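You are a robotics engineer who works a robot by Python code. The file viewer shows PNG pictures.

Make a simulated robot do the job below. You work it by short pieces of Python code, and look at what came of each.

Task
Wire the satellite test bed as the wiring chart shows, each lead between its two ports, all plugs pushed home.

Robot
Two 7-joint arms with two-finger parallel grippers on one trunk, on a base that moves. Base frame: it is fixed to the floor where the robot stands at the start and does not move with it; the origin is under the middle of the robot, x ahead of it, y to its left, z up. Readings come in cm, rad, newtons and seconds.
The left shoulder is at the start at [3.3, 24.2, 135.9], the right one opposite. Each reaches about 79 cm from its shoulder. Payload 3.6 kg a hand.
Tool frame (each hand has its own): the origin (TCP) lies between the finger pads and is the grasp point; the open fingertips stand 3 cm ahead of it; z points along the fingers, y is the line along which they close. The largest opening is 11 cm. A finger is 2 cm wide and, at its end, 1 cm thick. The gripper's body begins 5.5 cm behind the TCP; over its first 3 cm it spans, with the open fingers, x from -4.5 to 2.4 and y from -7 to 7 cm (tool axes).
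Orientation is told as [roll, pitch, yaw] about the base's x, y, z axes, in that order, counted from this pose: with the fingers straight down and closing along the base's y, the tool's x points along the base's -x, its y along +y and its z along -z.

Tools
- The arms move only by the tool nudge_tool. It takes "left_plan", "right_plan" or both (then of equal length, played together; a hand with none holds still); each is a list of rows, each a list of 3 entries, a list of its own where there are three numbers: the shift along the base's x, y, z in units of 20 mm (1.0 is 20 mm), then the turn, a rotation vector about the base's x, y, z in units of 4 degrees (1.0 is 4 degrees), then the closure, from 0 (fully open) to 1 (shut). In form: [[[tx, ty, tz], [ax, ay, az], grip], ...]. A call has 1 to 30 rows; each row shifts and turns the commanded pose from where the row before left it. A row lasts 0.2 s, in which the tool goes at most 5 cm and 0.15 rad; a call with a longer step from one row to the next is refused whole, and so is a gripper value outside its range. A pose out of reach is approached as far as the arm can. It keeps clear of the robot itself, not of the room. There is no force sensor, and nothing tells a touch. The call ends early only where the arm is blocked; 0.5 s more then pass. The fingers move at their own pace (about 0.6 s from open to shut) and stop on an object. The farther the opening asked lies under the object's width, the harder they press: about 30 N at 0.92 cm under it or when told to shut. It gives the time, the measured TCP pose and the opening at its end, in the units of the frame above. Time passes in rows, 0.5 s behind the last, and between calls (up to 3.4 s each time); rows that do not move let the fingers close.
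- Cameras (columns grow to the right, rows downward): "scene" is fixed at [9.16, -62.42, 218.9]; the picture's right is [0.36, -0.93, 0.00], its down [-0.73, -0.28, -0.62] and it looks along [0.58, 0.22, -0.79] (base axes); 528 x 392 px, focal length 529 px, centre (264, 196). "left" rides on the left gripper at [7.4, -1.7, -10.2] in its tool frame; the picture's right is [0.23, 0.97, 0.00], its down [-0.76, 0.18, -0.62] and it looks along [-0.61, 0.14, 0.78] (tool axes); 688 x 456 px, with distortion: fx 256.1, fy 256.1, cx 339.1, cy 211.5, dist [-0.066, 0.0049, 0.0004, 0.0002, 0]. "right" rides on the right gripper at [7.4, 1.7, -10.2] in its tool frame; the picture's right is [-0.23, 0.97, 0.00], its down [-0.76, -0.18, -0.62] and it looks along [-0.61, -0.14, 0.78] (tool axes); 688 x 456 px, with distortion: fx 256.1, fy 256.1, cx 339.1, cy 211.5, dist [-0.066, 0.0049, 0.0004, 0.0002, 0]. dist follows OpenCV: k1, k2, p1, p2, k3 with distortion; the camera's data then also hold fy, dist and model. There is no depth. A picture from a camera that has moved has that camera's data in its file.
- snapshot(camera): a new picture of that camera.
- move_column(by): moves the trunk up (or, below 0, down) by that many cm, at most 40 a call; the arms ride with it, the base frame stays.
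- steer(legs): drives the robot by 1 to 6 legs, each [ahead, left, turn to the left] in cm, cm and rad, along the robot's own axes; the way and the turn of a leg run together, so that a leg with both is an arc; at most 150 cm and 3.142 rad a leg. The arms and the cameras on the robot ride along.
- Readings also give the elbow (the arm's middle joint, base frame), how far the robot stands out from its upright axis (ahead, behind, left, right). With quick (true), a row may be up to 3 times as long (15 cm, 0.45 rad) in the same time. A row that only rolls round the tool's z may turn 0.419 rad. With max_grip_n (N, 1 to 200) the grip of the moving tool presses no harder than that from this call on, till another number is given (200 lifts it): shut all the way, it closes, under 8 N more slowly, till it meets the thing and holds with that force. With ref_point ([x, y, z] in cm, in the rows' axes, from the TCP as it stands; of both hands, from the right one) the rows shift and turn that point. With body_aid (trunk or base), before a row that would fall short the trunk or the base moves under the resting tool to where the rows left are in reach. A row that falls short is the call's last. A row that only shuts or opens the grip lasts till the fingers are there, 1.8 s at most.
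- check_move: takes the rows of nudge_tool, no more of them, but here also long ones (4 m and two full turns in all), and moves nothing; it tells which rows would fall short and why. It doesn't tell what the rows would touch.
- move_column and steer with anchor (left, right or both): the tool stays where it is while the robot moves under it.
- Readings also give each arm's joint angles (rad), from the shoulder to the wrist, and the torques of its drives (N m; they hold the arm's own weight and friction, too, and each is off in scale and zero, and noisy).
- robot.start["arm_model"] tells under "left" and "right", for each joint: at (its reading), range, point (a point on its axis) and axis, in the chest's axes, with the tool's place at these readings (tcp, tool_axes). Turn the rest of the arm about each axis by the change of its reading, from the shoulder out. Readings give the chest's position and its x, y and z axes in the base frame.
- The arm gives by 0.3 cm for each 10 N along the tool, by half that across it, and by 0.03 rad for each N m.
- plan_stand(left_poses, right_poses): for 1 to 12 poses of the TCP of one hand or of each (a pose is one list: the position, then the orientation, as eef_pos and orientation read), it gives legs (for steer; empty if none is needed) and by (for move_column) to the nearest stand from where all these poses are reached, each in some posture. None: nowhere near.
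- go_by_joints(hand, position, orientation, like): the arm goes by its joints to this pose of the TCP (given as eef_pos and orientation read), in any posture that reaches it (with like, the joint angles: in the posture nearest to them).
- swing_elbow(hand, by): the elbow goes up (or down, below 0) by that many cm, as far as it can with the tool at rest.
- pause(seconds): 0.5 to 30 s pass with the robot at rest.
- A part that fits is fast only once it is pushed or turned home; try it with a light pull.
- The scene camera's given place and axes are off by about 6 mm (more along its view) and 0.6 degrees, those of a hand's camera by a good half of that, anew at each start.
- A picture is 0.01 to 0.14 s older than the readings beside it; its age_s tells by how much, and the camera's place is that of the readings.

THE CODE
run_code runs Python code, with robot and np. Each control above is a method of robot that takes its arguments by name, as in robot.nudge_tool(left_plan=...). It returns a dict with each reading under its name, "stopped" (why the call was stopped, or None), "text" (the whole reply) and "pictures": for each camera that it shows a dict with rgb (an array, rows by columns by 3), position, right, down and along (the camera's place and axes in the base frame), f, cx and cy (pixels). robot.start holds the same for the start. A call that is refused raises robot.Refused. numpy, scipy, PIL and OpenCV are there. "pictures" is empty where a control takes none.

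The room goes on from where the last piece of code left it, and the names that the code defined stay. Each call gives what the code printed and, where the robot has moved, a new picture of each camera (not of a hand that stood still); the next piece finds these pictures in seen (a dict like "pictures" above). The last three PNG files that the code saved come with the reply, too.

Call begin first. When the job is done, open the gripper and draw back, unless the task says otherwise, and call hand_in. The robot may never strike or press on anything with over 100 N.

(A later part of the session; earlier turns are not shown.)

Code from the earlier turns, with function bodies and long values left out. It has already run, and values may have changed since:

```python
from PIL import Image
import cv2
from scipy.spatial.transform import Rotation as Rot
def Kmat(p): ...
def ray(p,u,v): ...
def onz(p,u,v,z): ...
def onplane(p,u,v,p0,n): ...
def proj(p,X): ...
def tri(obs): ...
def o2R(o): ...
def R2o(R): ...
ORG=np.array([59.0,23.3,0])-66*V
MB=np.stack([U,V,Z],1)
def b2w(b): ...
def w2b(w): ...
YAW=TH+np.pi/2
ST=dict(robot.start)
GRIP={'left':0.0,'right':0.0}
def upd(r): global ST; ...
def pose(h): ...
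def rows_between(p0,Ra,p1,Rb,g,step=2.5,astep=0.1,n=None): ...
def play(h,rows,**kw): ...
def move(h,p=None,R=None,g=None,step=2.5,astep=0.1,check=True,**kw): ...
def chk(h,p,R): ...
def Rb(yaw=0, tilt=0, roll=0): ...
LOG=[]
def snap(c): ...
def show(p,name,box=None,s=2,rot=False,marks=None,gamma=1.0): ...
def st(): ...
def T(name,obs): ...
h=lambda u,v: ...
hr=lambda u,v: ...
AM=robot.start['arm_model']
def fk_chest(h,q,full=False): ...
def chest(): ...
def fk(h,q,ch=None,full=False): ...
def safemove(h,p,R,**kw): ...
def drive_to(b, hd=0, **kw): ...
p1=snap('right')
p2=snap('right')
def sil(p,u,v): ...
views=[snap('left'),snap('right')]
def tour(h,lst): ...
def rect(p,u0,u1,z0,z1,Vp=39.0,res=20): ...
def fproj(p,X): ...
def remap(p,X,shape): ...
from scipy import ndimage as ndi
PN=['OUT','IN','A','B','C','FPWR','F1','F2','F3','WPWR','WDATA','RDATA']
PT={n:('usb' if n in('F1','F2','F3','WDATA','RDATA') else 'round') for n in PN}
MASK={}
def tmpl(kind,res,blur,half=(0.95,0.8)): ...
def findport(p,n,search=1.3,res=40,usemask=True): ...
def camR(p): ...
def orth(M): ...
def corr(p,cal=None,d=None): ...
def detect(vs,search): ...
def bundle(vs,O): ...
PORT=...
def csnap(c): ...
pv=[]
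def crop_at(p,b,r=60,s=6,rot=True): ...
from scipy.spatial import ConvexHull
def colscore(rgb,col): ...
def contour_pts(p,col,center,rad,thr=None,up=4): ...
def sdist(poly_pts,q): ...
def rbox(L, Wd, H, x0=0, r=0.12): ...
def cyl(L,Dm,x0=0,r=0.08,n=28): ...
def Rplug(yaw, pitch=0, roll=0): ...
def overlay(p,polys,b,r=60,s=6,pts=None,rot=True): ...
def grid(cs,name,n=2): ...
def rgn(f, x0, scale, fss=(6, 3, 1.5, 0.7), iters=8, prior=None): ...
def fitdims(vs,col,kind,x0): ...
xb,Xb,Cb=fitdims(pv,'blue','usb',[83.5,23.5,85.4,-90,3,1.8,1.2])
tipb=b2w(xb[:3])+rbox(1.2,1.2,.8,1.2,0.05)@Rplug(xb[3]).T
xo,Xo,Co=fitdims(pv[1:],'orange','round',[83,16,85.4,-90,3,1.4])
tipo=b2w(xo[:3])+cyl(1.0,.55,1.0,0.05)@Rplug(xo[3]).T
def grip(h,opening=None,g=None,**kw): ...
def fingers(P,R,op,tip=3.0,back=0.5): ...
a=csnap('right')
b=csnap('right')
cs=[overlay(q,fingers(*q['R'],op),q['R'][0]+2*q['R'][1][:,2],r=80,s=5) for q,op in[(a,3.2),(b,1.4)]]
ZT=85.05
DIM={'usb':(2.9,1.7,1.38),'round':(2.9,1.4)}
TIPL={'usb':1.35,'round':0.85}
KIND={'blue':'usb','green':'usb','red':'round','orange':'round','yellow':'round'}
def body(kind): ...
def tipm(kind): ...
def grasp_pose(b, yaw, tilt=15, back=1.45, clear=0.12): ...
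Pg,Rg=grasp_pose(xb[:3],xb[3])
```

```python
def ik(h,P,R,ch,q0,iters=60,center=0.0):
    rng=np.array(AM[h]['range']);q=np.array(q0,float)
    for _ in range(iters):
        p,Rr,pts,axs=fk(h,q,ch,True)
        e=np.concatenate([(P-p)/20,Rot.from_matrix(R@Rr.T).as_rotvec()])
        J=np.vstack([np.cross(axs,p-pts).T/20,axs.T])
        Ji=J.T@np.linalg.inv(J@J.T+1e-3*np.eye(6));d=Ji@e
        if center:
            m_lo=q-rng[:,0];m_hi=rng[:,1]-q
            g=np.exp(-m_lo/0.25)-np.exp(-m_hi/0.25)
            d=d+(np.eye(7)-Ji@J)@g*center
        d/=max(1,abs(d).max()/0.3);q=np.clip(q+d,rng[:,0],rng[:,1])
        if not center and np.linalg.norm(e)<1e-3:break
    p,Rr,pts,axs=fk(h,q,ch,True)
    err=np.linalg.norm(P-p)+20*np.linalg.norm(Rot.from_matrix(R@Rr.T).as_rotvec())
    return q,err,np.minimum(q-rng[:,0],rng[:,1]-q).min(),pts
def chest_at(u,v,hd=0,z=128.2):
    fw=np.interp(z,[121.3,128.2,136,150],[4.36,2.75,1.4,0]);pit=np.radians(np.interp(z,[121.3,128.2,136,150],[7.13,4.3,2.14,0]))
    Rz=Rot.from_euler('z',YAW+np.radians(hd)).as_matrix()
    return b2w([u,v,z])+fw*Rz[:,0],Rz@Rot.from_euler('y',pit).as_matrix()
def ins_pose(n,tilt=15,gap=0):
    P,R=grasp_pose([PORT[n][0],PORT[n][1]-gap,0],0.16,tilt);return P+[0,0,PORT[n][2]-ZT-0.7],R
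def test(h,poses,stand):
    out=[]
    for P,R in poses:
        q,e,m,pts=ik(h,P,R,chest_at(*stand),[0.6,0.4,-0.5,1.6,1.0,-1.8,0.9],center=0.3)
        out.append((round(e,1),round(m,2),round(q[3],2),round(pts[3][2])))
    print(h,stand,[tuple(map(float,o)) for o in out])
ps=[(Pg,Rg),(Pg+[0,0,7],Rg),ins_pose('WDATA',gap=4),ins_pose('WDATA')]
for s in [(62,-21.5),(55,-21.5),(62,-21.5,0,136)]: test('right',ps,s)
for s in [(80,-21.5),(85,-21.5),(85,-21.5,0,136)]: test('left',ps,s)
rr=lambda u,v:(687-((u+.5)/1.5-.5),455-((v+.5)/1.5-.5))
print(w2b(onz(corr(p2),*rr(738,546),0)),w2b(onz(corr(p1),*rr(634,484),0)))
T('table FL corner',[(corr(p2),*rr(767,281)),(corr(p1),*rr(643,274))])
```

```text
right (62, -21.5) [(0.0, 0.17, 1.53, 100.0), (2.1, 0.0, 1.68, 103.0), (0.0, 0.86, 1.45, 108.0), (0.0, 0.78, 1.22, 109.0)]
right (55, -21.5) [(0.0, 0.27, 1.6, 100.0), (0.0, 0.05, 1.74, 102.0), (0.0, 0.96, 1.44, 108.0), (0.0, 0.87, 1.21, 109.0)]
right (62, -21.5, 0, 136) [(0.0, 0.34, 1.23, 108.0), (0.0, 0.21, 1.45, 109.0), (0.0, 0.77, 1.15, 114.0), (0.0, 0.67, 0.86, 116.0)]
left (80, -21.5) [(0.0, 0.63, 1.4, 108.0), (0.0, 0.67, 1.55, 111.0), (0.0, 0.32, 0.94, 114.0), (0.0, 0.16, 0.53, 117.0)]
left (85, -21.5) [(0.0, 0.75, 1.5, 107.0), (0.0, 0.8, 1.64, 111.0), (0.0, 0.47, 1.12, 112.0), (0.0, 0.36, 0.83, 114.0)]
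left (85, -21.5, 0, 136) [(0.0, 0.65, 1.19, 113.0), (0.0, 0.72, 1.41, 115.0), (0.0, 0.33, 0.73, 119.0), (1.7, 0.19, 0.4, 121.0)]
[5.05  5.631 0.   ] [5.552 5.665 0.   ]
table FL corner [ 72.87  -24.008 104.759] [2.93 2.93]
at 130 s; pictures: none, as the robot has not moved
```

```python
def ch_move(h,P,R,**kw):
    return safemove(h,P,R,**kw)
safemove('right',b2w([84,20,100]),Rb(20,30))
drive_to([83.5,-21.5],0)
grip('left',3.6)
safemove('left',Pg+[0,0,10],Rg)
safemove('left',Pg+[0,0,4],Rg)
st()
def fit_flat(vs,col,b0,yaw0,freez=False):
    kind=KIND[col];B=body(kind)
    x=np.array([b0[0],b0[1],ZT+0.7,yaw0],float)
    for rep in range(2):
        C=[contour_pts(v,col,b2w(x[:3])-1.45*Rplug(x[3])[:,0],2.2 if rep else 3) for v in vs]
        model=lambda x:b2w(x[:3])+B@Rplug(x[3]).T
        def f(x):
            X=model(x);return np.concatenate([sdist(fproj(v,X),c) for v,c in zip(vs,C) if len(c)])
        x,r=rgn(f,x,[.3,.3,.3,5],fss=(10,4,1.5,0.7) if rep==0 else (1.5,0.7),prior=(x*[1,1,0,1]+[0,0,ZT+.7,0],np.array([10,10,.05 if freez else 0.005,100])))
    X=model(x);print('fit',col,x,'n',len(r),'med',np.median(abs(r)).round(2))
    return x,[overlay(v,[X,b2w(x[:3])+tipm(kind)@Rplug(x[3]).T],X.mean(0),r=70,s=5) for v in vs]
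a=csnap('left');x,ov=fit_flat([a],'blue',xb[:3],xb[3]);grid(ov,'a',1)
```

```text
move err right [-0.189 -0.184  0.18 ] 0.49
left B [79.542 23.772 92.28 ] ori [  0.2 -15.4 -24.3] open 3.57 q [0.6, 0.068, -0.59, 1.566, 1.381, -2.241, -0.061] elbow [ 58.856   1.    102.26 ]
right B [105.11   19.699 100.12 ] ori [ -0.3 -30.3  86.2] open 1.4 q [0.227, 0.471, -0.246, 2.297, 1.234, -2.131, 0.949] elbow [121.133  -9.848 100.95 ]
base B [ 83.234 -21.643   0.   ] hd -0.052557780442236295 chest [ 83.228 -18.778 128.25 ] [0.4094, 0.9092, -0.0755] out [50.9, 32.3, 31.2, 44.6] [-39.6, 36.7] t 140.6
fit blue [ 81.472  23.78   85.751 -86.05 ] n 218 med 4.68
at 141 s; pictures: scene, right, left, a.png
```

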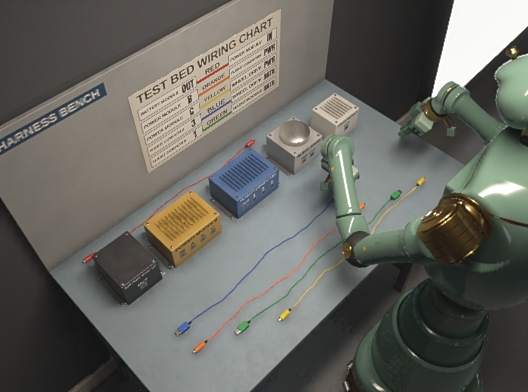

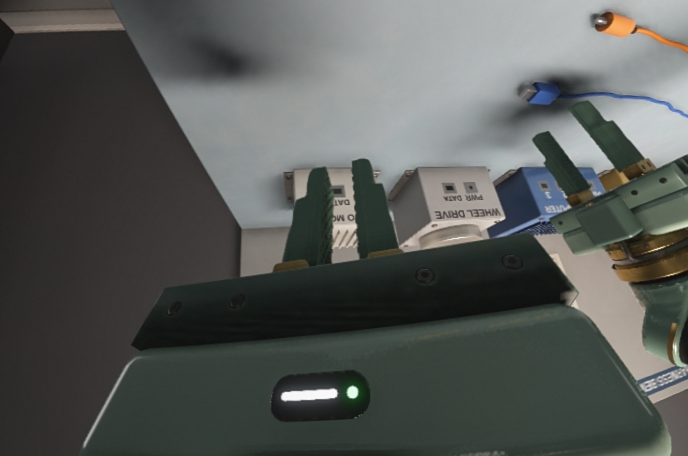

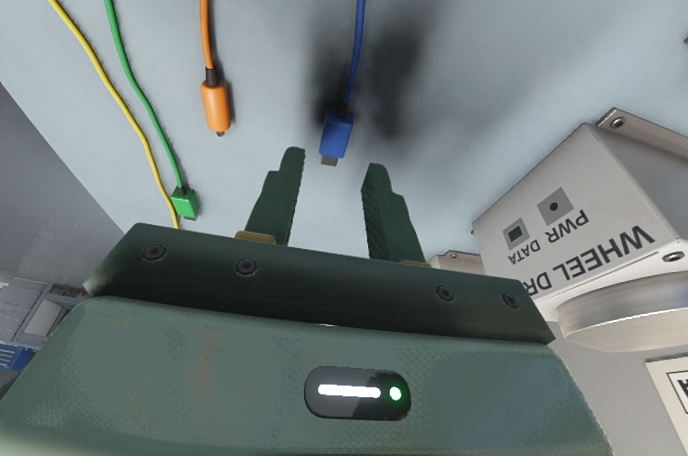

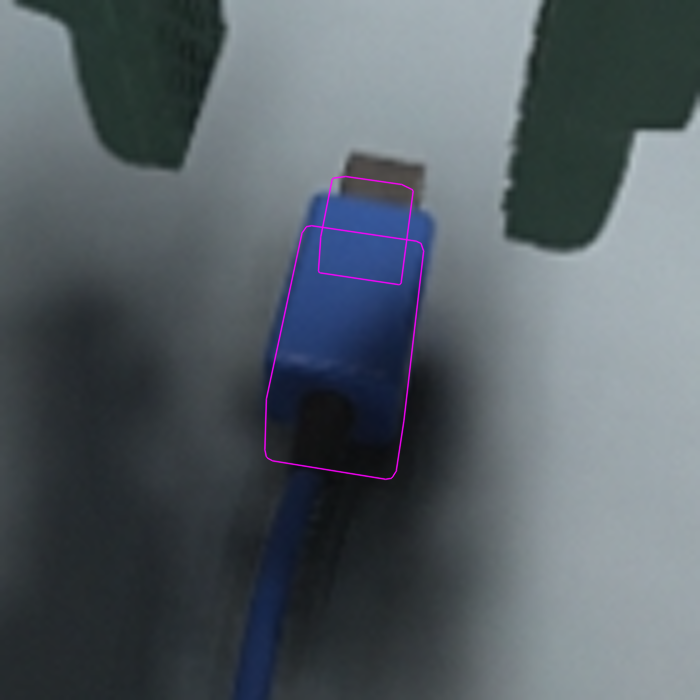

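```python
def colscore(rgb,col):
    f=rgb.astype(np.float32);r,g,b=f[...,0],f[...,1],f[...,2];mx=f.max(2)+25
    if col=='blue': return (b-0.5*(r+g))/mx
    if col=='green': return (g-0.5*(r+b))/mx
    if col=='orange': return (r-0.5*(g+b))/mx
    if col=='red': return (r-0.5*(g+b))/mx
    if col=='yellow': return (0.5*(r+g)-b)/mx
def edge_pts(p,col,X,rng,occl=None,minstep=0.12):
    S=p.setdefault('S_'+col,colscore(p['rgb'],col))
    q=fproj(p,X)
    if q.min()<-500: return np.zeros((0,2))
    q=q[ConvexHull(q).vertices];q=np.vstack([q,q[:1]]);seg=np.diff(q,axis=0);L=np.linalg.norm(seg,axis=1);cum=np.concatenate([[0],np.cumsum(L)])
    s=np.arange(0,cum[-1],1.2);k=np.searchsorted(cum,s,side='right')-1
    P=q[k]+seg[k]*((s-cum[k])/L[k])[:,None];N=np.stack([seg[k,1],-seg[k,0]],1)/L[k,None]
    t=np.arange(-rng-2.5,rng+2.51,0.25);Q=P[:,None]+N[:,None]*t[None,:,None]
    pr=ndi.map_coordinates(S,[Q[...,1],Q[...,0]],order=1,mode='nearest')
    out=[]
    for i in range(len(P)):
        d=pr[i,:-16]-pr[i,16:]      # inside minus outside over 4 px
        j=d.argmax()
        if d[j]<minstep or j==0 or j==len(d)-1: continue
        # half-way crossing in plain colour difference
        a,b=Q[i,j],Q[i,j+16]
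        if not(1<min(a[0],b[0]) and max(a[0],b[0])<686 and 1<min(a[1],b[1]) and max(a[1],b[1])<454): continue
        w=np.stack([ndi.map_coordinates(p['rgb'][...,c],[Q[i,j:j+17,1],Q[i,j:j+17,0]],order=1,output=float) for c in range(3)],1)
        w=w-w.mean(1,keepdims=True);dc=w[0]-w[-1];al=np.clip((w-w[-1])@dc/(dc@dc+1e-6),0,1)
        e=a+N[i]*0.25*(al.sum()-0.5*(al[0]+al[-1]))
        if occl is not None and any(sdist(o,e[None])[0]<1.5 for o in occl): continue
        out.append(e)
    return np.array(out).reshape(-1,2)
def fit_model(vs,col,model,x0,scale,prior=None,rngs=(8,4,2,1.5),occl=None):
    x=np.array(x0,float)
    for rg in rngs:
        C=[edge_pts(v,col,model(x),rg,occl[i] if occl else None) for i,v in enumerate(vs)]
        def f(x):
            X=model(x);return np.concatenate([sdist(fproj(v,X),c) for v,c in zip(vs,C) if len(c)])
        x,r=rgn(f,x,scale,fss=(rg/2,rg/3.5),iters=5,prior=prior)
    return x,r,C
def fit_flat(vs,col,b0,yaw0,zsd=0.02,rngs=(10,8,4,2,1.5)):
    kind=KIND[col];B=body(kind);x=np.array([b0[0],b0[1],ZT+0.7,yaw0],float)
    model=lambda x:b2w(x[:3])+B@Rplug(x[3]).T
    x,r,C=fit_model(vs,col,model,x,[.3,.3,.3,5],(x.copy(),np.array([10,10,zsd,100])),rngs)
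    X=model(x);print('fit',col,x,'n',len(r),'med',np.median(abs(r)).round(2))
    return x,[overlay(v,[X,b2w(x[:3])+tipm(kind)@Rplug(x[3]).T],X.mean(0),r=60,s=6,pts=c) for v,c in zip(vs,C)]
x,ov=fit_flat([a],'blue',xb[:3],xb[3])
b=csnap('right');x2,ov2=fit_flat([a,b],'blue',xb[:3],xb[3],zsd=5)
grid(ov+ov2,'a',3)
# sizes again, each view with its own small shift
for col,vs,x0 in[('blue',pv+[a],xb),('orange',pv+[a],xo)]:
    kind=KIND[col];res=[]
    for v in vs:
        model=lambda x:b2w([x[0],x[1],ZT+0.7])+(rbox(x[3],x[4],x[5]) if kind=='usb' else cyl(x[3],x[4]))@Rplug(x[2]).T
        xi=np.r_[x0[0],x0[1],x0[3],DIM[kind]]
        xx,r,C=fit_model([v],col,model,xi,[.3,.3,5,.1,.1,.1][:len(xi)],(xi,np.array([5,5,50,.2,.2,.2][:len(xi)])));print(col,xx,np.median(abs(r)).round(2))
```

```text
fit blue [ 82.033  23.712  85.757 -91.073] n 107 med 0.36
fit blue [ 81.932  23.705  85.868 -90.551] n 164 med 0.32
blue [ 81.91   23.715 -90.015   2.963   1.709   1.414] 0.11
blue [ 81.887  23.752 -90.087   2.918   1.724   1.478] 0.12
blue [ 81.87   23.803 -90.167   2.868   1.699   1.432] 0.07
blue [ 82.122  23.617 -90.182   2.876   1.706   1.439] 0.08
blue [ 82.072  23.736 -89.908   2.977   1.751   1.401] 0.13
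orange [ 81.588  15.839 -90.614   3.049   1.448] 0.13
orange [ 81.635  15.833 -90.788   2.965   1.466] 0.08
orange [ 81.689  15.891 -90.86    3.032   1.419] 0.11
orange [ 81.869  15.777 -90.765   2.928   1.441] 0.13
orange [ 81.81   15.792 -91.117   3.006   1.469] 0.16
at 141 s; pictures: none, as the robot has not moved
```

```python
DIM={'usb':(2.9,1.7,1.42),'round':(2.95,1.44)}
Pg,Rg=grasp_pose([81.97,23.72,0],-90.2,clear=0.15)
move('left',Pg+[0,0,1.0],Rg,step=1.0)
move('left',Pg,Rg,step=0.5)
print('err',(pose('left')[0]-Pg)@MB)
a=csnap('left')
print(grip('left',g=1.0))
print('err',(pose('left')[0]-Pg)@MB)
b=csnap('left');c=csnap('right')
grid([crop_at(v,[80.5,23.7,86],r=50,s=6) for v in(a,b,c)],'a',3)
```

```text
err [-0.027  0.023  0.233]
1.69
err [0.044 0.109 0.033]
at 144 s; pictures: scene, left, a.png
```

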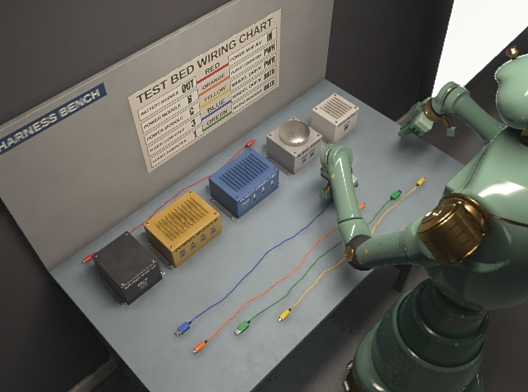

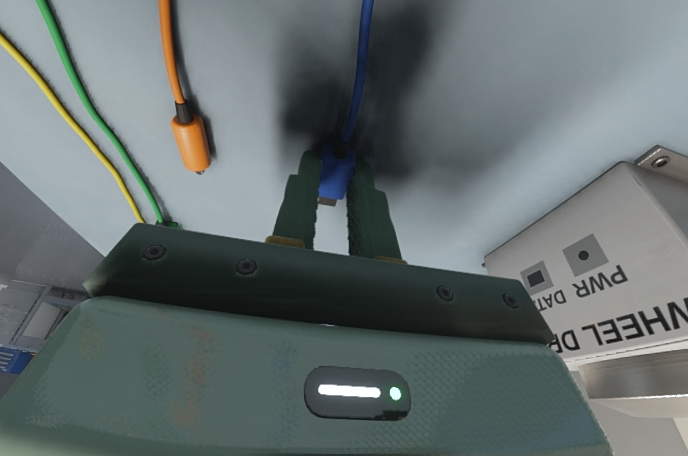

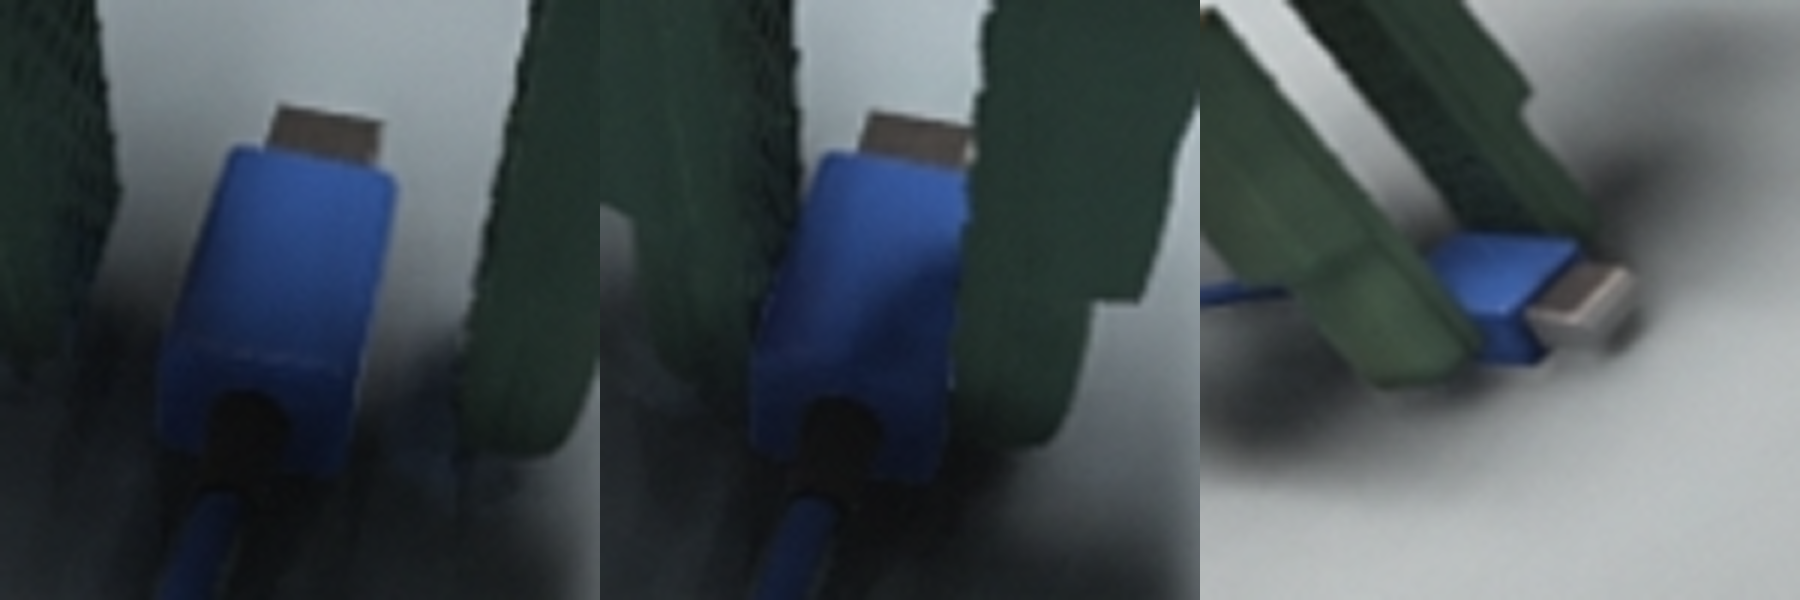

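```python
def settle(h,n=3):
    return upd(robot.nudge_tool(**{h+'_plan':[[[0,0,0],[0,0,0],GRIP[h]]]*n}))
def nud(h,d=(0,0,0),rv=(0,0,0),n=1,rest=3,**kw):
    # d in bench axes (cm), rv world rotation vector (rad)
    dw=MB@np.array(d,float)
    rows=[[list(map(float,dw/n/2)),list(map(float,np.degrees(rv)/n/4)),GRIP[h]]]*n+[[[0,0,0],[0,0,0],GRIP[h]]]*rest
    return upd(robot.nudge_tool(**{h+'_plan':rows},**kw))
HOLD={}
def set_hold(h,Pw,Rp,pr=None):
    P,R=pr or pose(h);HOLD[h]=(R.T@(Pw-P),R.T@Rp)
def plug_now(h):
    P,R=pose(h);return P+R@HOLD[h][0],R@HOLD[h][1]
def tool_for(h,Pw,Rp):
    R=Rp@HOLD[h][1].T;return Pw-R@HOLD[h][0],R
def port_goal(n,gap): return b2w(PORT[n]-[0,gap,0]),Rplug(0.16)
set_hold('left',b2w([81.97,23.8,ZT+0.71]),Rplug(-90.2))
nud('left',[0,0,5],n=4,rest=0)
P,R=tool_for('left',*port_goal('WDATA',3.5))
Pm,Rm=tool_for('left',b2w([83,31,90.5]),Rplug(-30))
safemove('left',Pm,Rm,step=1.5)
safemove('left',P,R,step=1.5)
grip('right',9)
safemove('right',b2w([97,29.5,93.5]),Rb(65,35))
st()
a=csnap('left');c=csnap('right')
def plugpolys(col,P,R): return [P+body(KIND[col])@R.T,P+tipm(KIND[col])@R.T]
P,R=plug_now('left')
grid([overlay(v,plugpolys('blue',P,R),P,r=60,s=6) for v in(a,c)],'a')
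```

```text
left B [83.598 34.061 91.73 ] ori [ -0.1 -15.1  65.6] open 1.69 q [0.789, -0.239, -0.524, 1.042, 0.635, -1.878, 1.166] elbow [ 68.198   4.677 107.29 ]
right B [96.997 29.562 93.56 ] ori [  0.1 -35.  130.9] open 9.04 q [0.525, 0.321, -0.382, 1.6, 1.4, -1.726, -0.175] elbow [116.245  -1.33  102.3  ]
base B [ 83.234 -21.643   0.   ] hd -0.052557780442236295 chest [ 83.241 -18.783 128.26 ] [0.4094, 0.9092, -0.0754] out [58.4, 32.3, 30.6, 40.0] [-39.6, 36.7] t 153.2
at 153 s; pictures: scene, right, left, a.png
```

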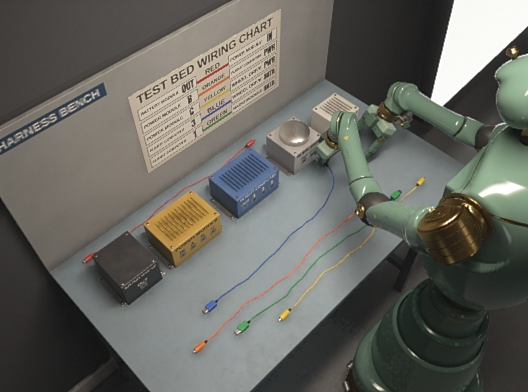

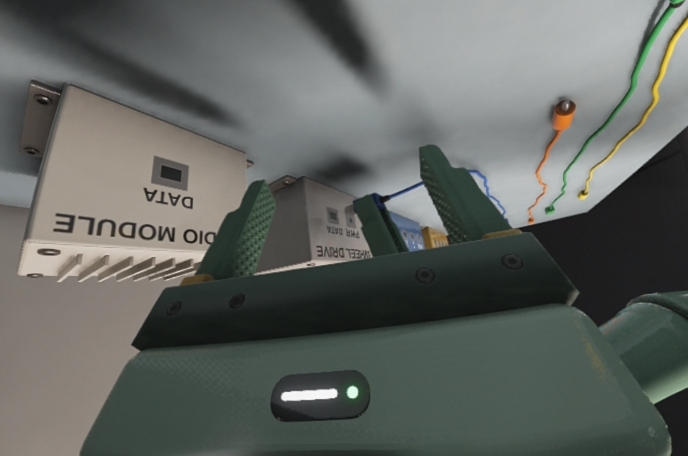

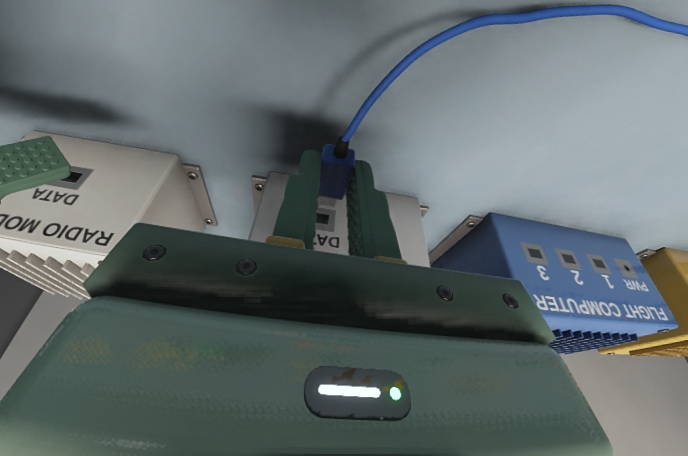

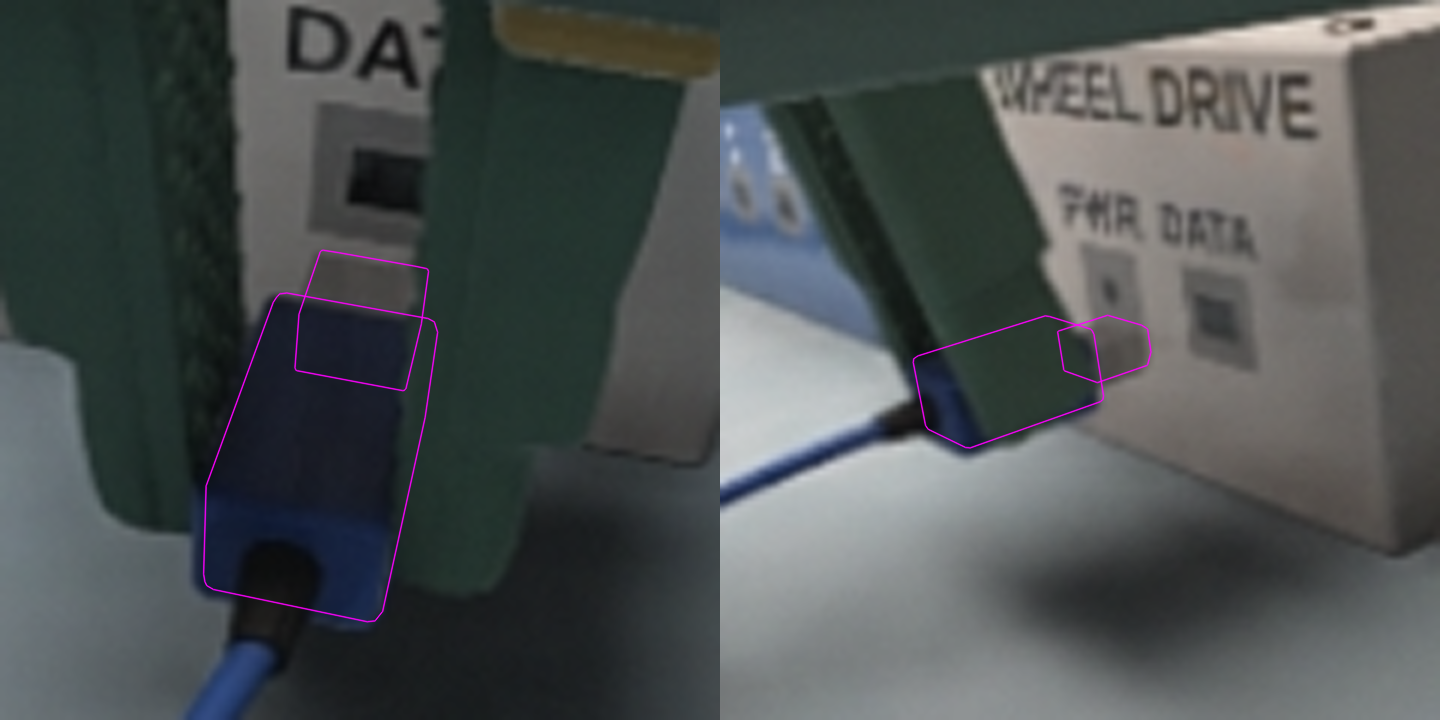

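```python
BODYMASK={}
m=np.zeros((456,688),np.uint8);cv2.fillPoly(m,[np.array([(80,456),(133,345),(165,287),(530,232),(575,290),(580,300),(620,340),(675,456)])],1);BODYMASK['right']=m
m=np.zeros((456,688),np.uint8);cv2.fillPoly(m,[np.array([(0,456),(0,410),(75,300),(83,290),(135,222),(520,278),(556,340),(615,456)])],1);BODYMASK['left']=m
def finger_hulls(P,R,op,m=0.0):
    out=[]
    for s in(-1,1):
        out.append(P+np.array([[x,s*(op/2+y),z] for x in(-1-m,1+m) for y in(0.05-m,1+m) for z in(0.8,3+m)])@R.T)
        out.append(P+np.array([[x,s*(op/2+y),z] for x in(-1-m,1+m) for y,z in((0.05-m,1.2+m),(1.5+m,1.2+m),(0.05-m,-5.5),(2.2+m,-5.5))])@R.T)
    return out
def hand_hull(P,R): return P+np.array([[x,y,z] for x in(-4.5,2.4) for y in(-7,7) for z in(-5.5,-12)])@R.T
def snap(c):
    r=robot.snapshot(camera=c); p=r['pictures'][c]
    for k,v in r.items():
        if k not in('pictures','text','stopped'): ST[k]=v
    p=dict(p); p['cam']=c;p['L']=pose('left');p['R']=pose('right');p['opL']=ST['left_opening'];p['opR']=ST['right_opening'];p['id']=len(LOG);LOG.append(p)
    return p
def occ_mask(p,extra=()):
    m=BODYMASK[p['cam']].copy()
    hs=finger_hulls(*p['L'],p['opL'],0.12)+finger_hulls(*p['R'],p['opR'],0.12)+[hand_hull(*p['R' if p['cam']=='left' else 'L'])]+list(extra)
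    for X in hs:
        q=fproj(p,X);q=q[q[:,0]>-900]
        if len(q)>=4: cv2.fillConvexPoly(m,np.round(q[ConvexHull(q).vertices]).astype(np.int32),1)
    return m
USED=set()
def refine_cam(p,extra=(),verbose=True):
    q=corr(p);m=occ_mask(q,extra);obs=[]
    for n in PN:
        if n in USED: continue
        f=findport(q,n,0.45,usemask=False)
        if not f or f[1]<0.8: continue
        cor=fproj(q,np.array([b2w(PORT[n]+[f[2][0]+a,0,f[2][1]+b]) for a in(-.95,0,.95) for b in(-.8,0,.8)]))
        if any(m[int(v),int(u)] for u,v in cor): continue
        obs.append((n,f[0]))
    if not obs:
        print(p['cam'],'no ports');return q
    X=np.array([b2w(PORT[n]) for n,_ in obs]);uv=np.array([o[1] for o in obs])
    f=lambda d:((fproj(corr(p,d=d),X)-uv)/0.12).ravel()
    d,r=rgn(f,np.zeros(6),[.2]*3+[.01]*3,fss=(30,8,3),prior=(np.zeros(6),np.array([.08]*3+[.002]*3)))
    if verbose: print(p['cam'],[o[0] for o in obs],'d',d.round(3),'res',np.abs(r*.12).max().round(2))
    return corr(p,d=d)
def measure(h,col,name='a',cams=('left','right'),rngs=(3,2,1.5),gam=0.7):
    P,R=plug_now(h);kind=KIND[col];B=body(kind)
    vs=[refine_cam(snap(c),plugpolys(col,P,R)) for c in cams]
    key='L' if h=='left' else 'R'
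    model=lambda x:P+MB@x[:3]+B@(R@Rot.from_rotvec(x[3:]).as_matrix()).T
    occl=[]
    for v in vs:
        Pt,Rt=v[key];hs=finger_hulls(Pt,Rt,v['op'+key]);side=np.sign((v['position']-Pt)@Rt[:,1])
        near=hs[2:] if side>0 else hs[:2]
        occl.append([fproj(v,X) for X in near])
    x,r,C=fit_model(vs,col,model,np.zeros(6),[.2]*3+[.05]*3,(np.zeros(6),np.array([.3,.3,.3,.002,.02,.003])*3),rngs,occl)
    Pn=P+MB@x[:3];Rn=R@Rot.from_rotvec(x[3:]).as_matrix()
    e=Rot.from_matrix(Rplug(0.16).T@Rn).as_rotvec()
    print('shift',x[:3],'rot',np.degrees(x[3:]).round(1),'n',[len(c) for c in C],'med',np.median(abs(r)).round(2),'| roll,pitch(down),yaw err',np.degrees(e).round(1))
    ov=[]
    for v,c in zip(vs,C):
        w=dict(v);w['rgb']=(255*(v['rgb']/255.)**gam).astype(np.uint8)
        ov.append(overlay(w,plugpolys(col,Pn,Rn),Pn,r=48,s=8,pts=c))
    grid(ov,name,len(ov))
    return Pn,Rn,vs
Pn,Rn,vs=measure('left','blue')
print('tip vs port',w2b(Pn+1.35*Rn[:,0])-PORT['WDATA'])
```

```text
left ['FPWR', 'F1', 'F2', 'F3'] d [ 0.04  -0.022  0.083  0.001 -0.003 -0.   ] res 0.15
right ['WDATA', 'RDATA'] d [-0.046 -0.013 -0.055 -0.001 -0.001  0.001] res 0.05
shift [-0.098  0.01  -0.109] rot [ 0.  -1.3 -0.1] n [87, 27] med 0.25 | roll,pitch(down),yaw err [-0.2 -1.3 -0.7]
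tip vs port [-0.114 -1.986  0.118]
at 153 s; pictures: a.png
```

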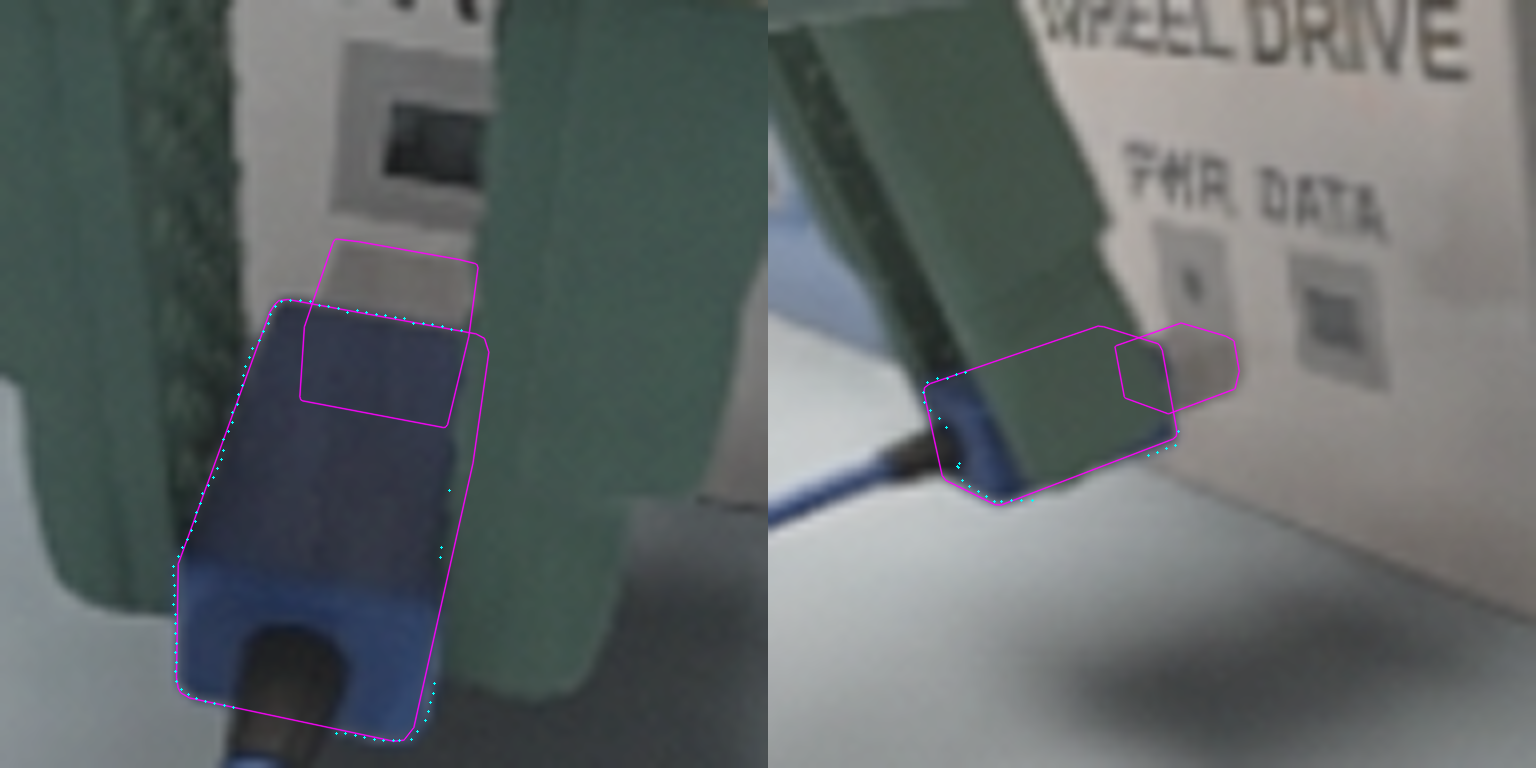

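```python
O=detect(views,0.5);cal,P_,D=bundle(views,O)
cviews=[corr(v,cal[v['cam']],D[k]) for k,v in enumerate(views)]
def faceV(u): return np.interp(u,[PORT[n][0] for n in PN],[PORT[n][1] for n in PN])
RES=20;AU0,AU1,AZ0,AZ1=8,109,85,95
uu,zz=np.meshgrid(np.arange(AU0,AU1,1/RES),np.arange(AZ1,AZ0,-1/RES))
AX=ORG+np.stack([uu,faceV(uu),zz],-1).reshape(-1,3)@MB.T
acc=np.zeros(uu.shape+(3,));ws=np.zeros(uu.shape)
for v in cviews:
    uv=fproj(v,AX).astype(np.float32).reshape(uu.shape+(2,))
    im=cv2.remap(v['rgb'],uv[...,0],uv[...,1],cv2.INTER_CUBIC).astype(float)
    ok=cv2.remap((1-cv2.dilate(MASK[v['cam']],np.ones((5,5)))).astype(np.float32),uv[...,0],uv[...,1],cv2.INTER_LINEAR)>0.99
    su=np.linalg.norm(np.gradient(uv,axis=1),axis=2)*RES;sz=np.linalg.norm(np.gradient(uv,axis=0),axis=2)*RES
    w=np.clip(np.minimum(su,sz),0,25)**5*np.clip(ndi.distance_transform_edt(ok)/15,0,1)**2
    acc+=im*w[...,None];ws+=w
ATL=(acc/np.maximum(ws,1e-9)[...,None]).clip(0,255).astype(np.uint8)
Image.fromarray(np.vstack([ATL[:,:1010],ATL[:,1010:2020]])).resize((1515,600),Image.LANCZOS).save('a.png')
G=ATL.astype(float).mean(2)
def prof(n,axis):
    t=np.arange(-1.6,1.6,0.02);u=PORT[n][0]+(t if axis==0 else 0*t);z=PORT[n][2]+(t if axis==1 else 0*t)
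    return t,ndi.map_coordinates(G,[(AZ1-z)*RES,(u-AU0)*RES],order=1)
for n in('WDATA','F2','WPWR','B'):
    for ax in(0,1):
        t,g=prof(n,ax);d=np.gradient(ndi.gaussian_filter1d(g,2));pk=[round(t[i],2) for i in range(1,len(t)-1) if abs(d[i])>abs(d[i-1]) and abs(d[i])>=abs(d[i+1]) and abs(d[i])>1.2]
        print(n,ax,np.array(pk))
```

```text
n 174 rms px 0.03378878098658128 max 0.11428859338820985 pose noise [0.04  0.035 0.06  0.001 0.001 0.001]
sd cal [0.067 0.108 0.071 0.002 0.002 0.002 0.066 0.108 0.068 0.002 0.002 0.002] sd port [0.08  0.115 0.119 0.068 0.085 0.109]
WDATA 0 [-1.1  -0.62  0.62  1.1 ]
WDATA 1 [-0.94 -0.42  0.42  0.98  1.34  1.54]
F2 0 [-0.62  0.62]
F2 1 [-0.96 -0.42  0.44  0.94  1.14  1.34  1.52]
WPWR 0 [-1.1  -0.28  0.3   1.12]
WPWR 1 [-0.94 -0.28  0.28  0.98  1.5 ]
B 0 [-1.1  -0.3   0.3   1.12]
B 1 [-0.94 -0.3   0.3   0.96  1.14  1.34]
at 153 s; pictures: a.png
```

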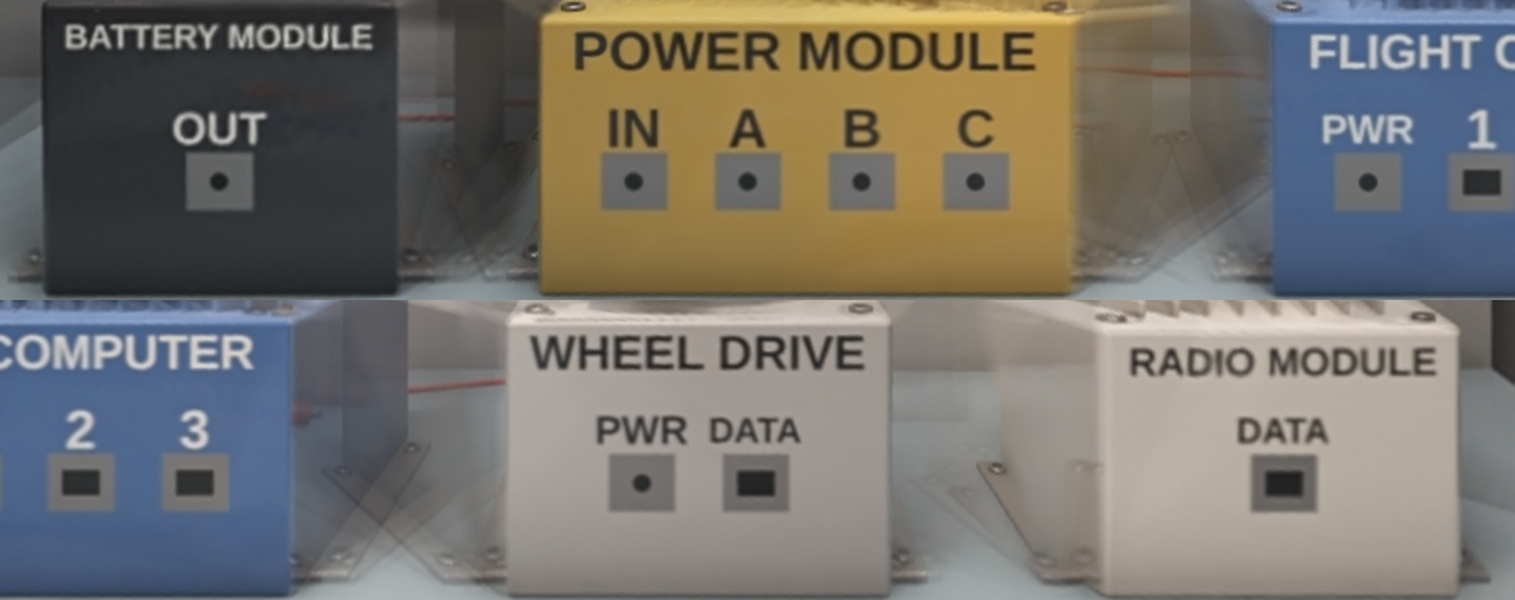

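```python
ZT=85.1
GA={s:ndi.gaussian_filter(ATL.astype(np.float32).mean(2),s) for s in(0.01,1,2,3)}
PATCH=[]
for n in PN:
    u,_,z=PORT[n];PATCH.append((n,u-1.5,u+1.5,z-1.4,z+1.05));PATCH.append((n+'_l',u-1.8,u+1.8,z+1.05,z+2.7))
for (u0,u1,z0,z1) in[(10,20.6,93,94.5),(26.9,42.8,92.4,94.1),(51.4,67.2,92.3,94),(76,87.6,92.4,94),(96,106.5,92.2,93.6)]:
    k=int((u1-u0)/3.5)+1
    for i in range(k): PATCH.append(('t%d'%(u0+i*(u1-u0)/k),u0+i*(u1-u0)/k,u0+(i+1)*(u1-u0)/k,z0,z1))
EXTRA=[]
def refine_cam(p,extra=(),verbose=True):
    q=corr(p);m=cv2.dilate(occ_mask(q,list(extra)+EXTRA),np.ones((3,3)));I=p['rgb'].astype(np.float32).mean(2);items=[]
    for nm,u0,u1,z0,z1 in PATCH:
        if nm in USED: continue
        c=np.array([(u0+u1)/2,faceV((u0+u1)/2),(z0+z1)/2]);uv0=fproj(q,b2w(c))[0]
        if not(0<uv0[0]<688 and 0<uv0[1]<330): continue
        su=np.linalg.norm(fproj(q,b2w(c+[.1,0,0]))[0]-uv0)*10;sz=np.linalg.norm(fproj(q,b2w(c+[0,0,.1]))[0]-uv0)*10
        if min(su,sz)<5: continue
        a,b=np.meshgrid(np.arange(u0,u1,1/su),np.arange(z0,z1,1/sz));a=a.ravel();b=b.ravel()
        X=ORG+np.stack([a,faceV(a),b],1)@MB.T;uv=fproj(q,X)
        ok=(uv[:,0]>3)&(uv[:,0]<684)&(uv[:,1]>3)&(uv[:,1]<452);ok[ok]=m[uv[ok,1].round().astype(int),uv[ok,0].round().astype(int)]==0
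        if ok.sum()<120: continue
        s=0.01 if min(su,sz)>11 else 1 if min(su,sz)>7 else 2
        t=ndi.map_coordinates(GA[s],[(AZ1-b[ok])*RES,(a[ok]-AU0)*RES],order=1)
        if t.std()<8: continue
        # local shift in the picture, by correlation
        best=None;A=np.stack([t,np.ones_like(t),a[ok]-a[ok].mean(),b[ok]-b[ok].mean()],1);Qm,_=np.linalg.qr(A);Q0,_=np.linalg.qr(A[:,1:])
        def res(d):
            y=ndi.map_coordinates(I,[uv[ok,1]+d[1],uv[ok,0]+d[0]],order=1);y=y-Q0@(Q0.T@y);y/=np.linalg.norm(y)+1e-6
            return y-Qm@(Qm.T@y)
        g=np.arange(-3,3.1,1.0);d=min([(x,y) for x in g for y in g],key=lambda d:(res(d)**2).sum());d=np.array(d)
        for _ in range(8):
            r=res(d);J=np.stack([(res(d+0.25*e)-res(d-0.25*e))/0.5 for e in np.eye(2)],1);H=J.T@J
            d=d-np.clip(np.linalg.solve(H+1e-4*np.eye(2),J.T@r),-.5,.5)
        e=(res(d)**2).sum()
        if e<0.22: items.append((nm,X[ok].mean(0),fproj(q,X[ok].mean(0))[0]+d,np.linalg.cholesky(H/(e+0.02)*25+1e-6*np.eye(2)).T))
    if not items: print(p['cam'],'no patches');return q
    X=np.array([i[1] for i in items]);uv=np.array([i[2] for i in items]);Wt=np.array([i[3] for i in items])
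    f=lambda d:np.einsum('nij,nj->ni',Wt,fproj(corr(p,d=d),X)-uv).ravel()
    d,r=rgn(f,np.zeros(6),[.2]*3+[.01]*3,fss=(30,8,3),prior=(np.zeros(6),np.array([.08]*3+[.002]*3)))
    if verbose: print(p['cam'],len(items),'patches d',d.round(3),'res px',np.abs(fproj(corr(p,d=d),X)-uv).max().round(2),[i[0] for i in items if i[0] in PN])
    return corr(p,d=d)
def holepoly(n):
    if PT[n]=='usb': c=np.array([[a,0,b] for a in(-.62,.62) for b in(-.425,.425)])
    else: t=np.linspace(0,6.28,20);c=np.stack([.3*np.cos(t),0*t,.3*np.sin(t)],1)
    return ORG+(PORT[n]+c)@MB.T
def measure(h,col,port=None,name='a',cams=('left','right'),rngs=(3,2,1.5),gam=0.7,psd=0.02):
    P,R=plug_now(h);kind=KIND[col];B=body(kind)
    vs=[refine_cam(snap(c),plugpolys(col,P,R)) for c in cams]
    key='L' if h=='left' else 'R'
    model=lambda x:P+MB@x[:3]+B@(R@Rot.from_rotvec(x[3:]).as_matrix()).T
    occl=[]
    for v in vs:
        Pt,Rt=v[key];hs=finger_hulls(Pt,Rt,v['op'+key]);side=np.sign((v['position']-Pt)@Rt[:,1])
        near=hs[2:] if side>0 else hs[:2]
        occl.append([fproj(v,X) for X in near])
    x,r,C=fit_model(vs,col,model,np.zeros(6),[.2]*3+[.05]*3,(np.zeros(6),np.array([.3,.3,.3,.002,psd,.003])*3),rngs,occl)
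    Pn=P+MB@x[:3];Rn=R@Rot.from_rotvec(x[3:]).as_matrix()
    e=Rot.from_matrix(Rplug(0.16).T@Rn).as_rotvec()
    print('shift',x[:3],'rot',np.degrees(x[3:]).round(1),'n',[len(c) for c in C],'med',np.median(abs(r)).round(2),'| roll,pitch(down),yaw err',np.degrees(e).round(1))
    if port: print('front-port',w2b(Pn)-PORT[port],' tip-port',w2b(Pn+TIPL[kind]*Rn[:,0])-PORT[port])
    ov=[];raw=[]
    for v,c in zip(vs,C):
        w=dict(v);w['rgb']=(255*(v['rgb']/255.)**gam).astype(np.uint8)
        ov.append(overlay(w,plugpolys(col,Pn,Rn)+([holepoly(port)] if port else []),Pn,r=40,s=8,pts=c));raw.append(overlay(w,[],Pn,r=40,s=8))
    grid(ov+raw,name,len(ov))
    return Pn,Rn,vs
Pn,Rn,vs=measure('left','blue','WDATA')
```

```text
left 20 patches d [ 0.017 -0.119  0.114 -0.002 -0.001  0.001] res px 0.46 ['FPWR', 'F1', 'F2', 'F3', 'WDATA', 'RDATA']
right 9 patches d [-0.093 -0.049 -0.004 -0.002  0.001 -0.   ] res px 0.18 ['WDATA', 'RDATA']
shift [-0.082 -0.051 -0.128] rot [ 0.  -1.  -0.1] n [86, 23] med 0.24 | roll,pitch(down),yaw err [-0.2 -1.  -0.7]
front-port [-0.11  -3.396  0.068]  tip-port [-0.097 -2.046  0.092]
at 153 s; pictures: a.png
```

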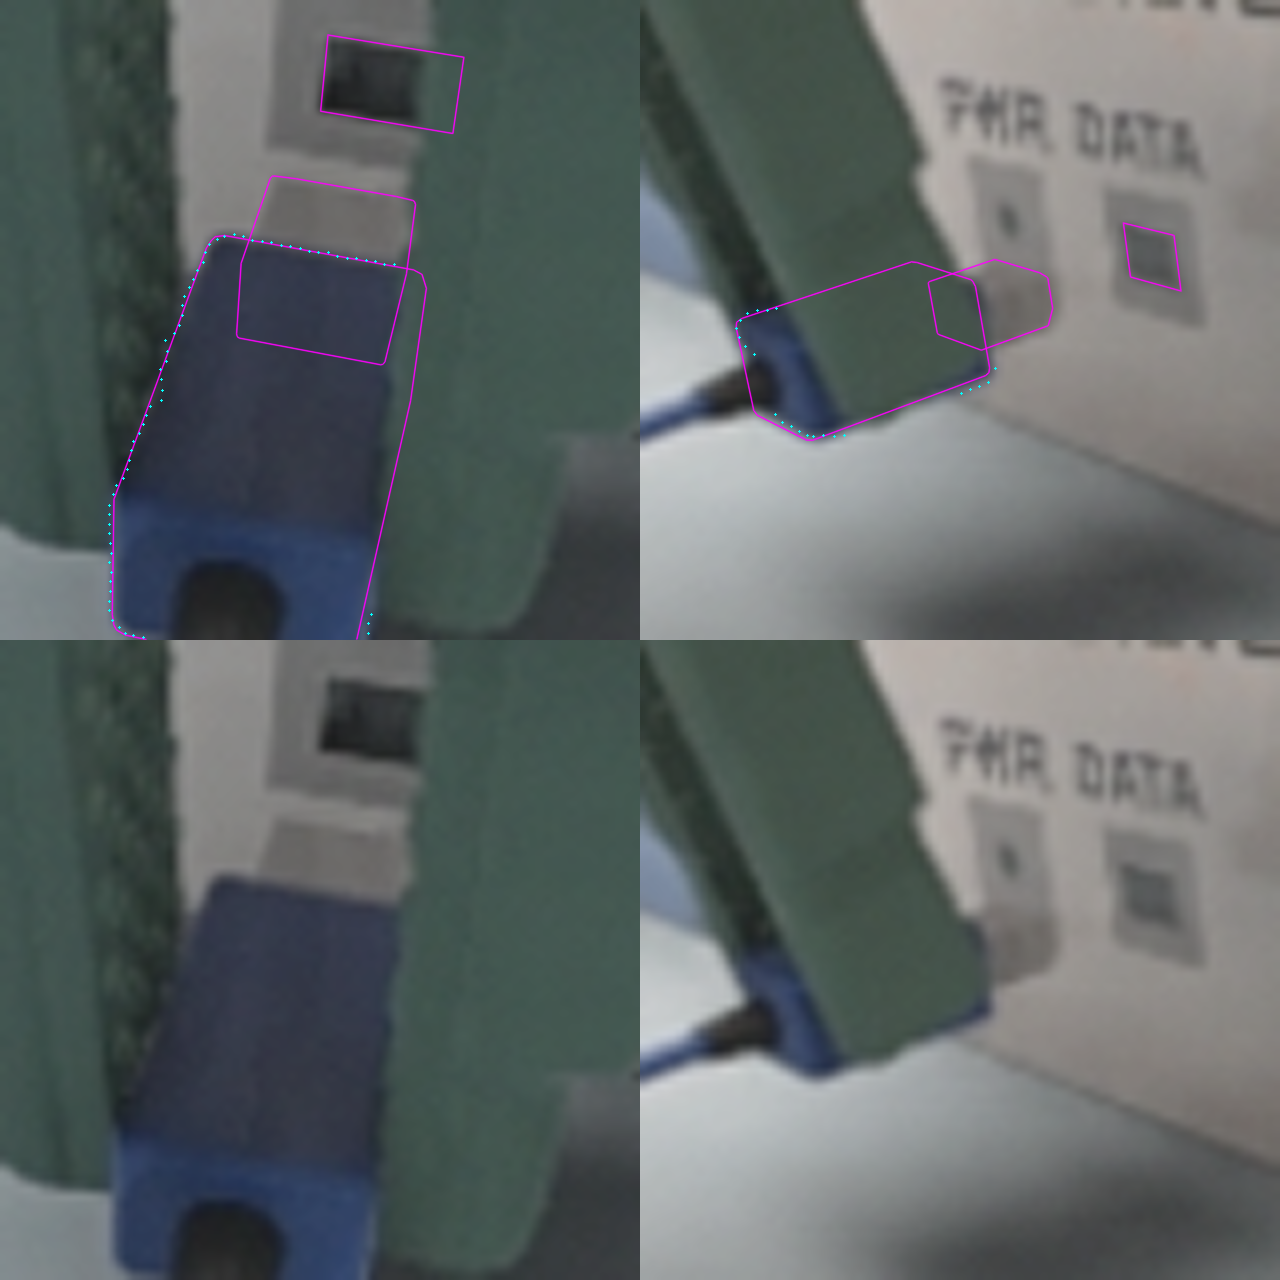

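```python
def align(h,col,port,Pn,Rn,tipgap,rotgain=(1,0.7,1),n=4):
    L=TIPL[KIND[col]];Pt,Rt=pose(h);Rg=Rplug(0.16)
    e=Rot.from_matrix(Rn.T@Rg).as_rotvec()*np.array(rotgain)
    rv=Rn@e;dR=Rot.from_rotvec(rv).as_matrix()
    tip=Pn+L*Rn[:,0];goal=b2w(PORT[port]-[0,tipgap,0])
    d=goal-(Pt+dR@(tip-Pt))
    nud(h,d@MB,rv,n=n,rest=4)
    set_hold(h,goal-L*(dR@Rn)[:,0],dR@Rn)
    print('moved',d@MB,np.degrees(e).round(1),'reading moved',(pose(h)[0]-Pt)@MB)
align('left','blue','WDATA',Pn,Rn,0.35)
Pn,Rn,vs=measure('left','blue','WDATA')
print(ST['left_joint torques'])
```

```text
moved [ 0.147  1.73  -0.049] [0.2 0.7 0.7] reading moved [ 0.195  1.751 -0.08 ]
left 17 patches d [ 0.047 -0.042  0.054 -0.002 -0.    -0.   ] res px 0.27 ['F1', 'F2', 'F3', 'RDATA']
right 7 patches d [ 0.021  0.048 -0.058 -0.001  0.002 -0.001] res px 0.14 ['RDATA']
shift [-0.02   0.002  0.015] rot [ 0.  -1.3 -0. ] n [84, 24] med 0.2 | roll,pitch(down),yaw err [ 0.  -1.6 -0. ]
front-port [-0.016 -1.698  0.008]  tip-port [-0.02  -0.348  0.045]
[16.72, -5.0, -0.02, 8.9, 0.0, -0.02, -0.09]
at 155 s; pictures: scene, left, a.png
```

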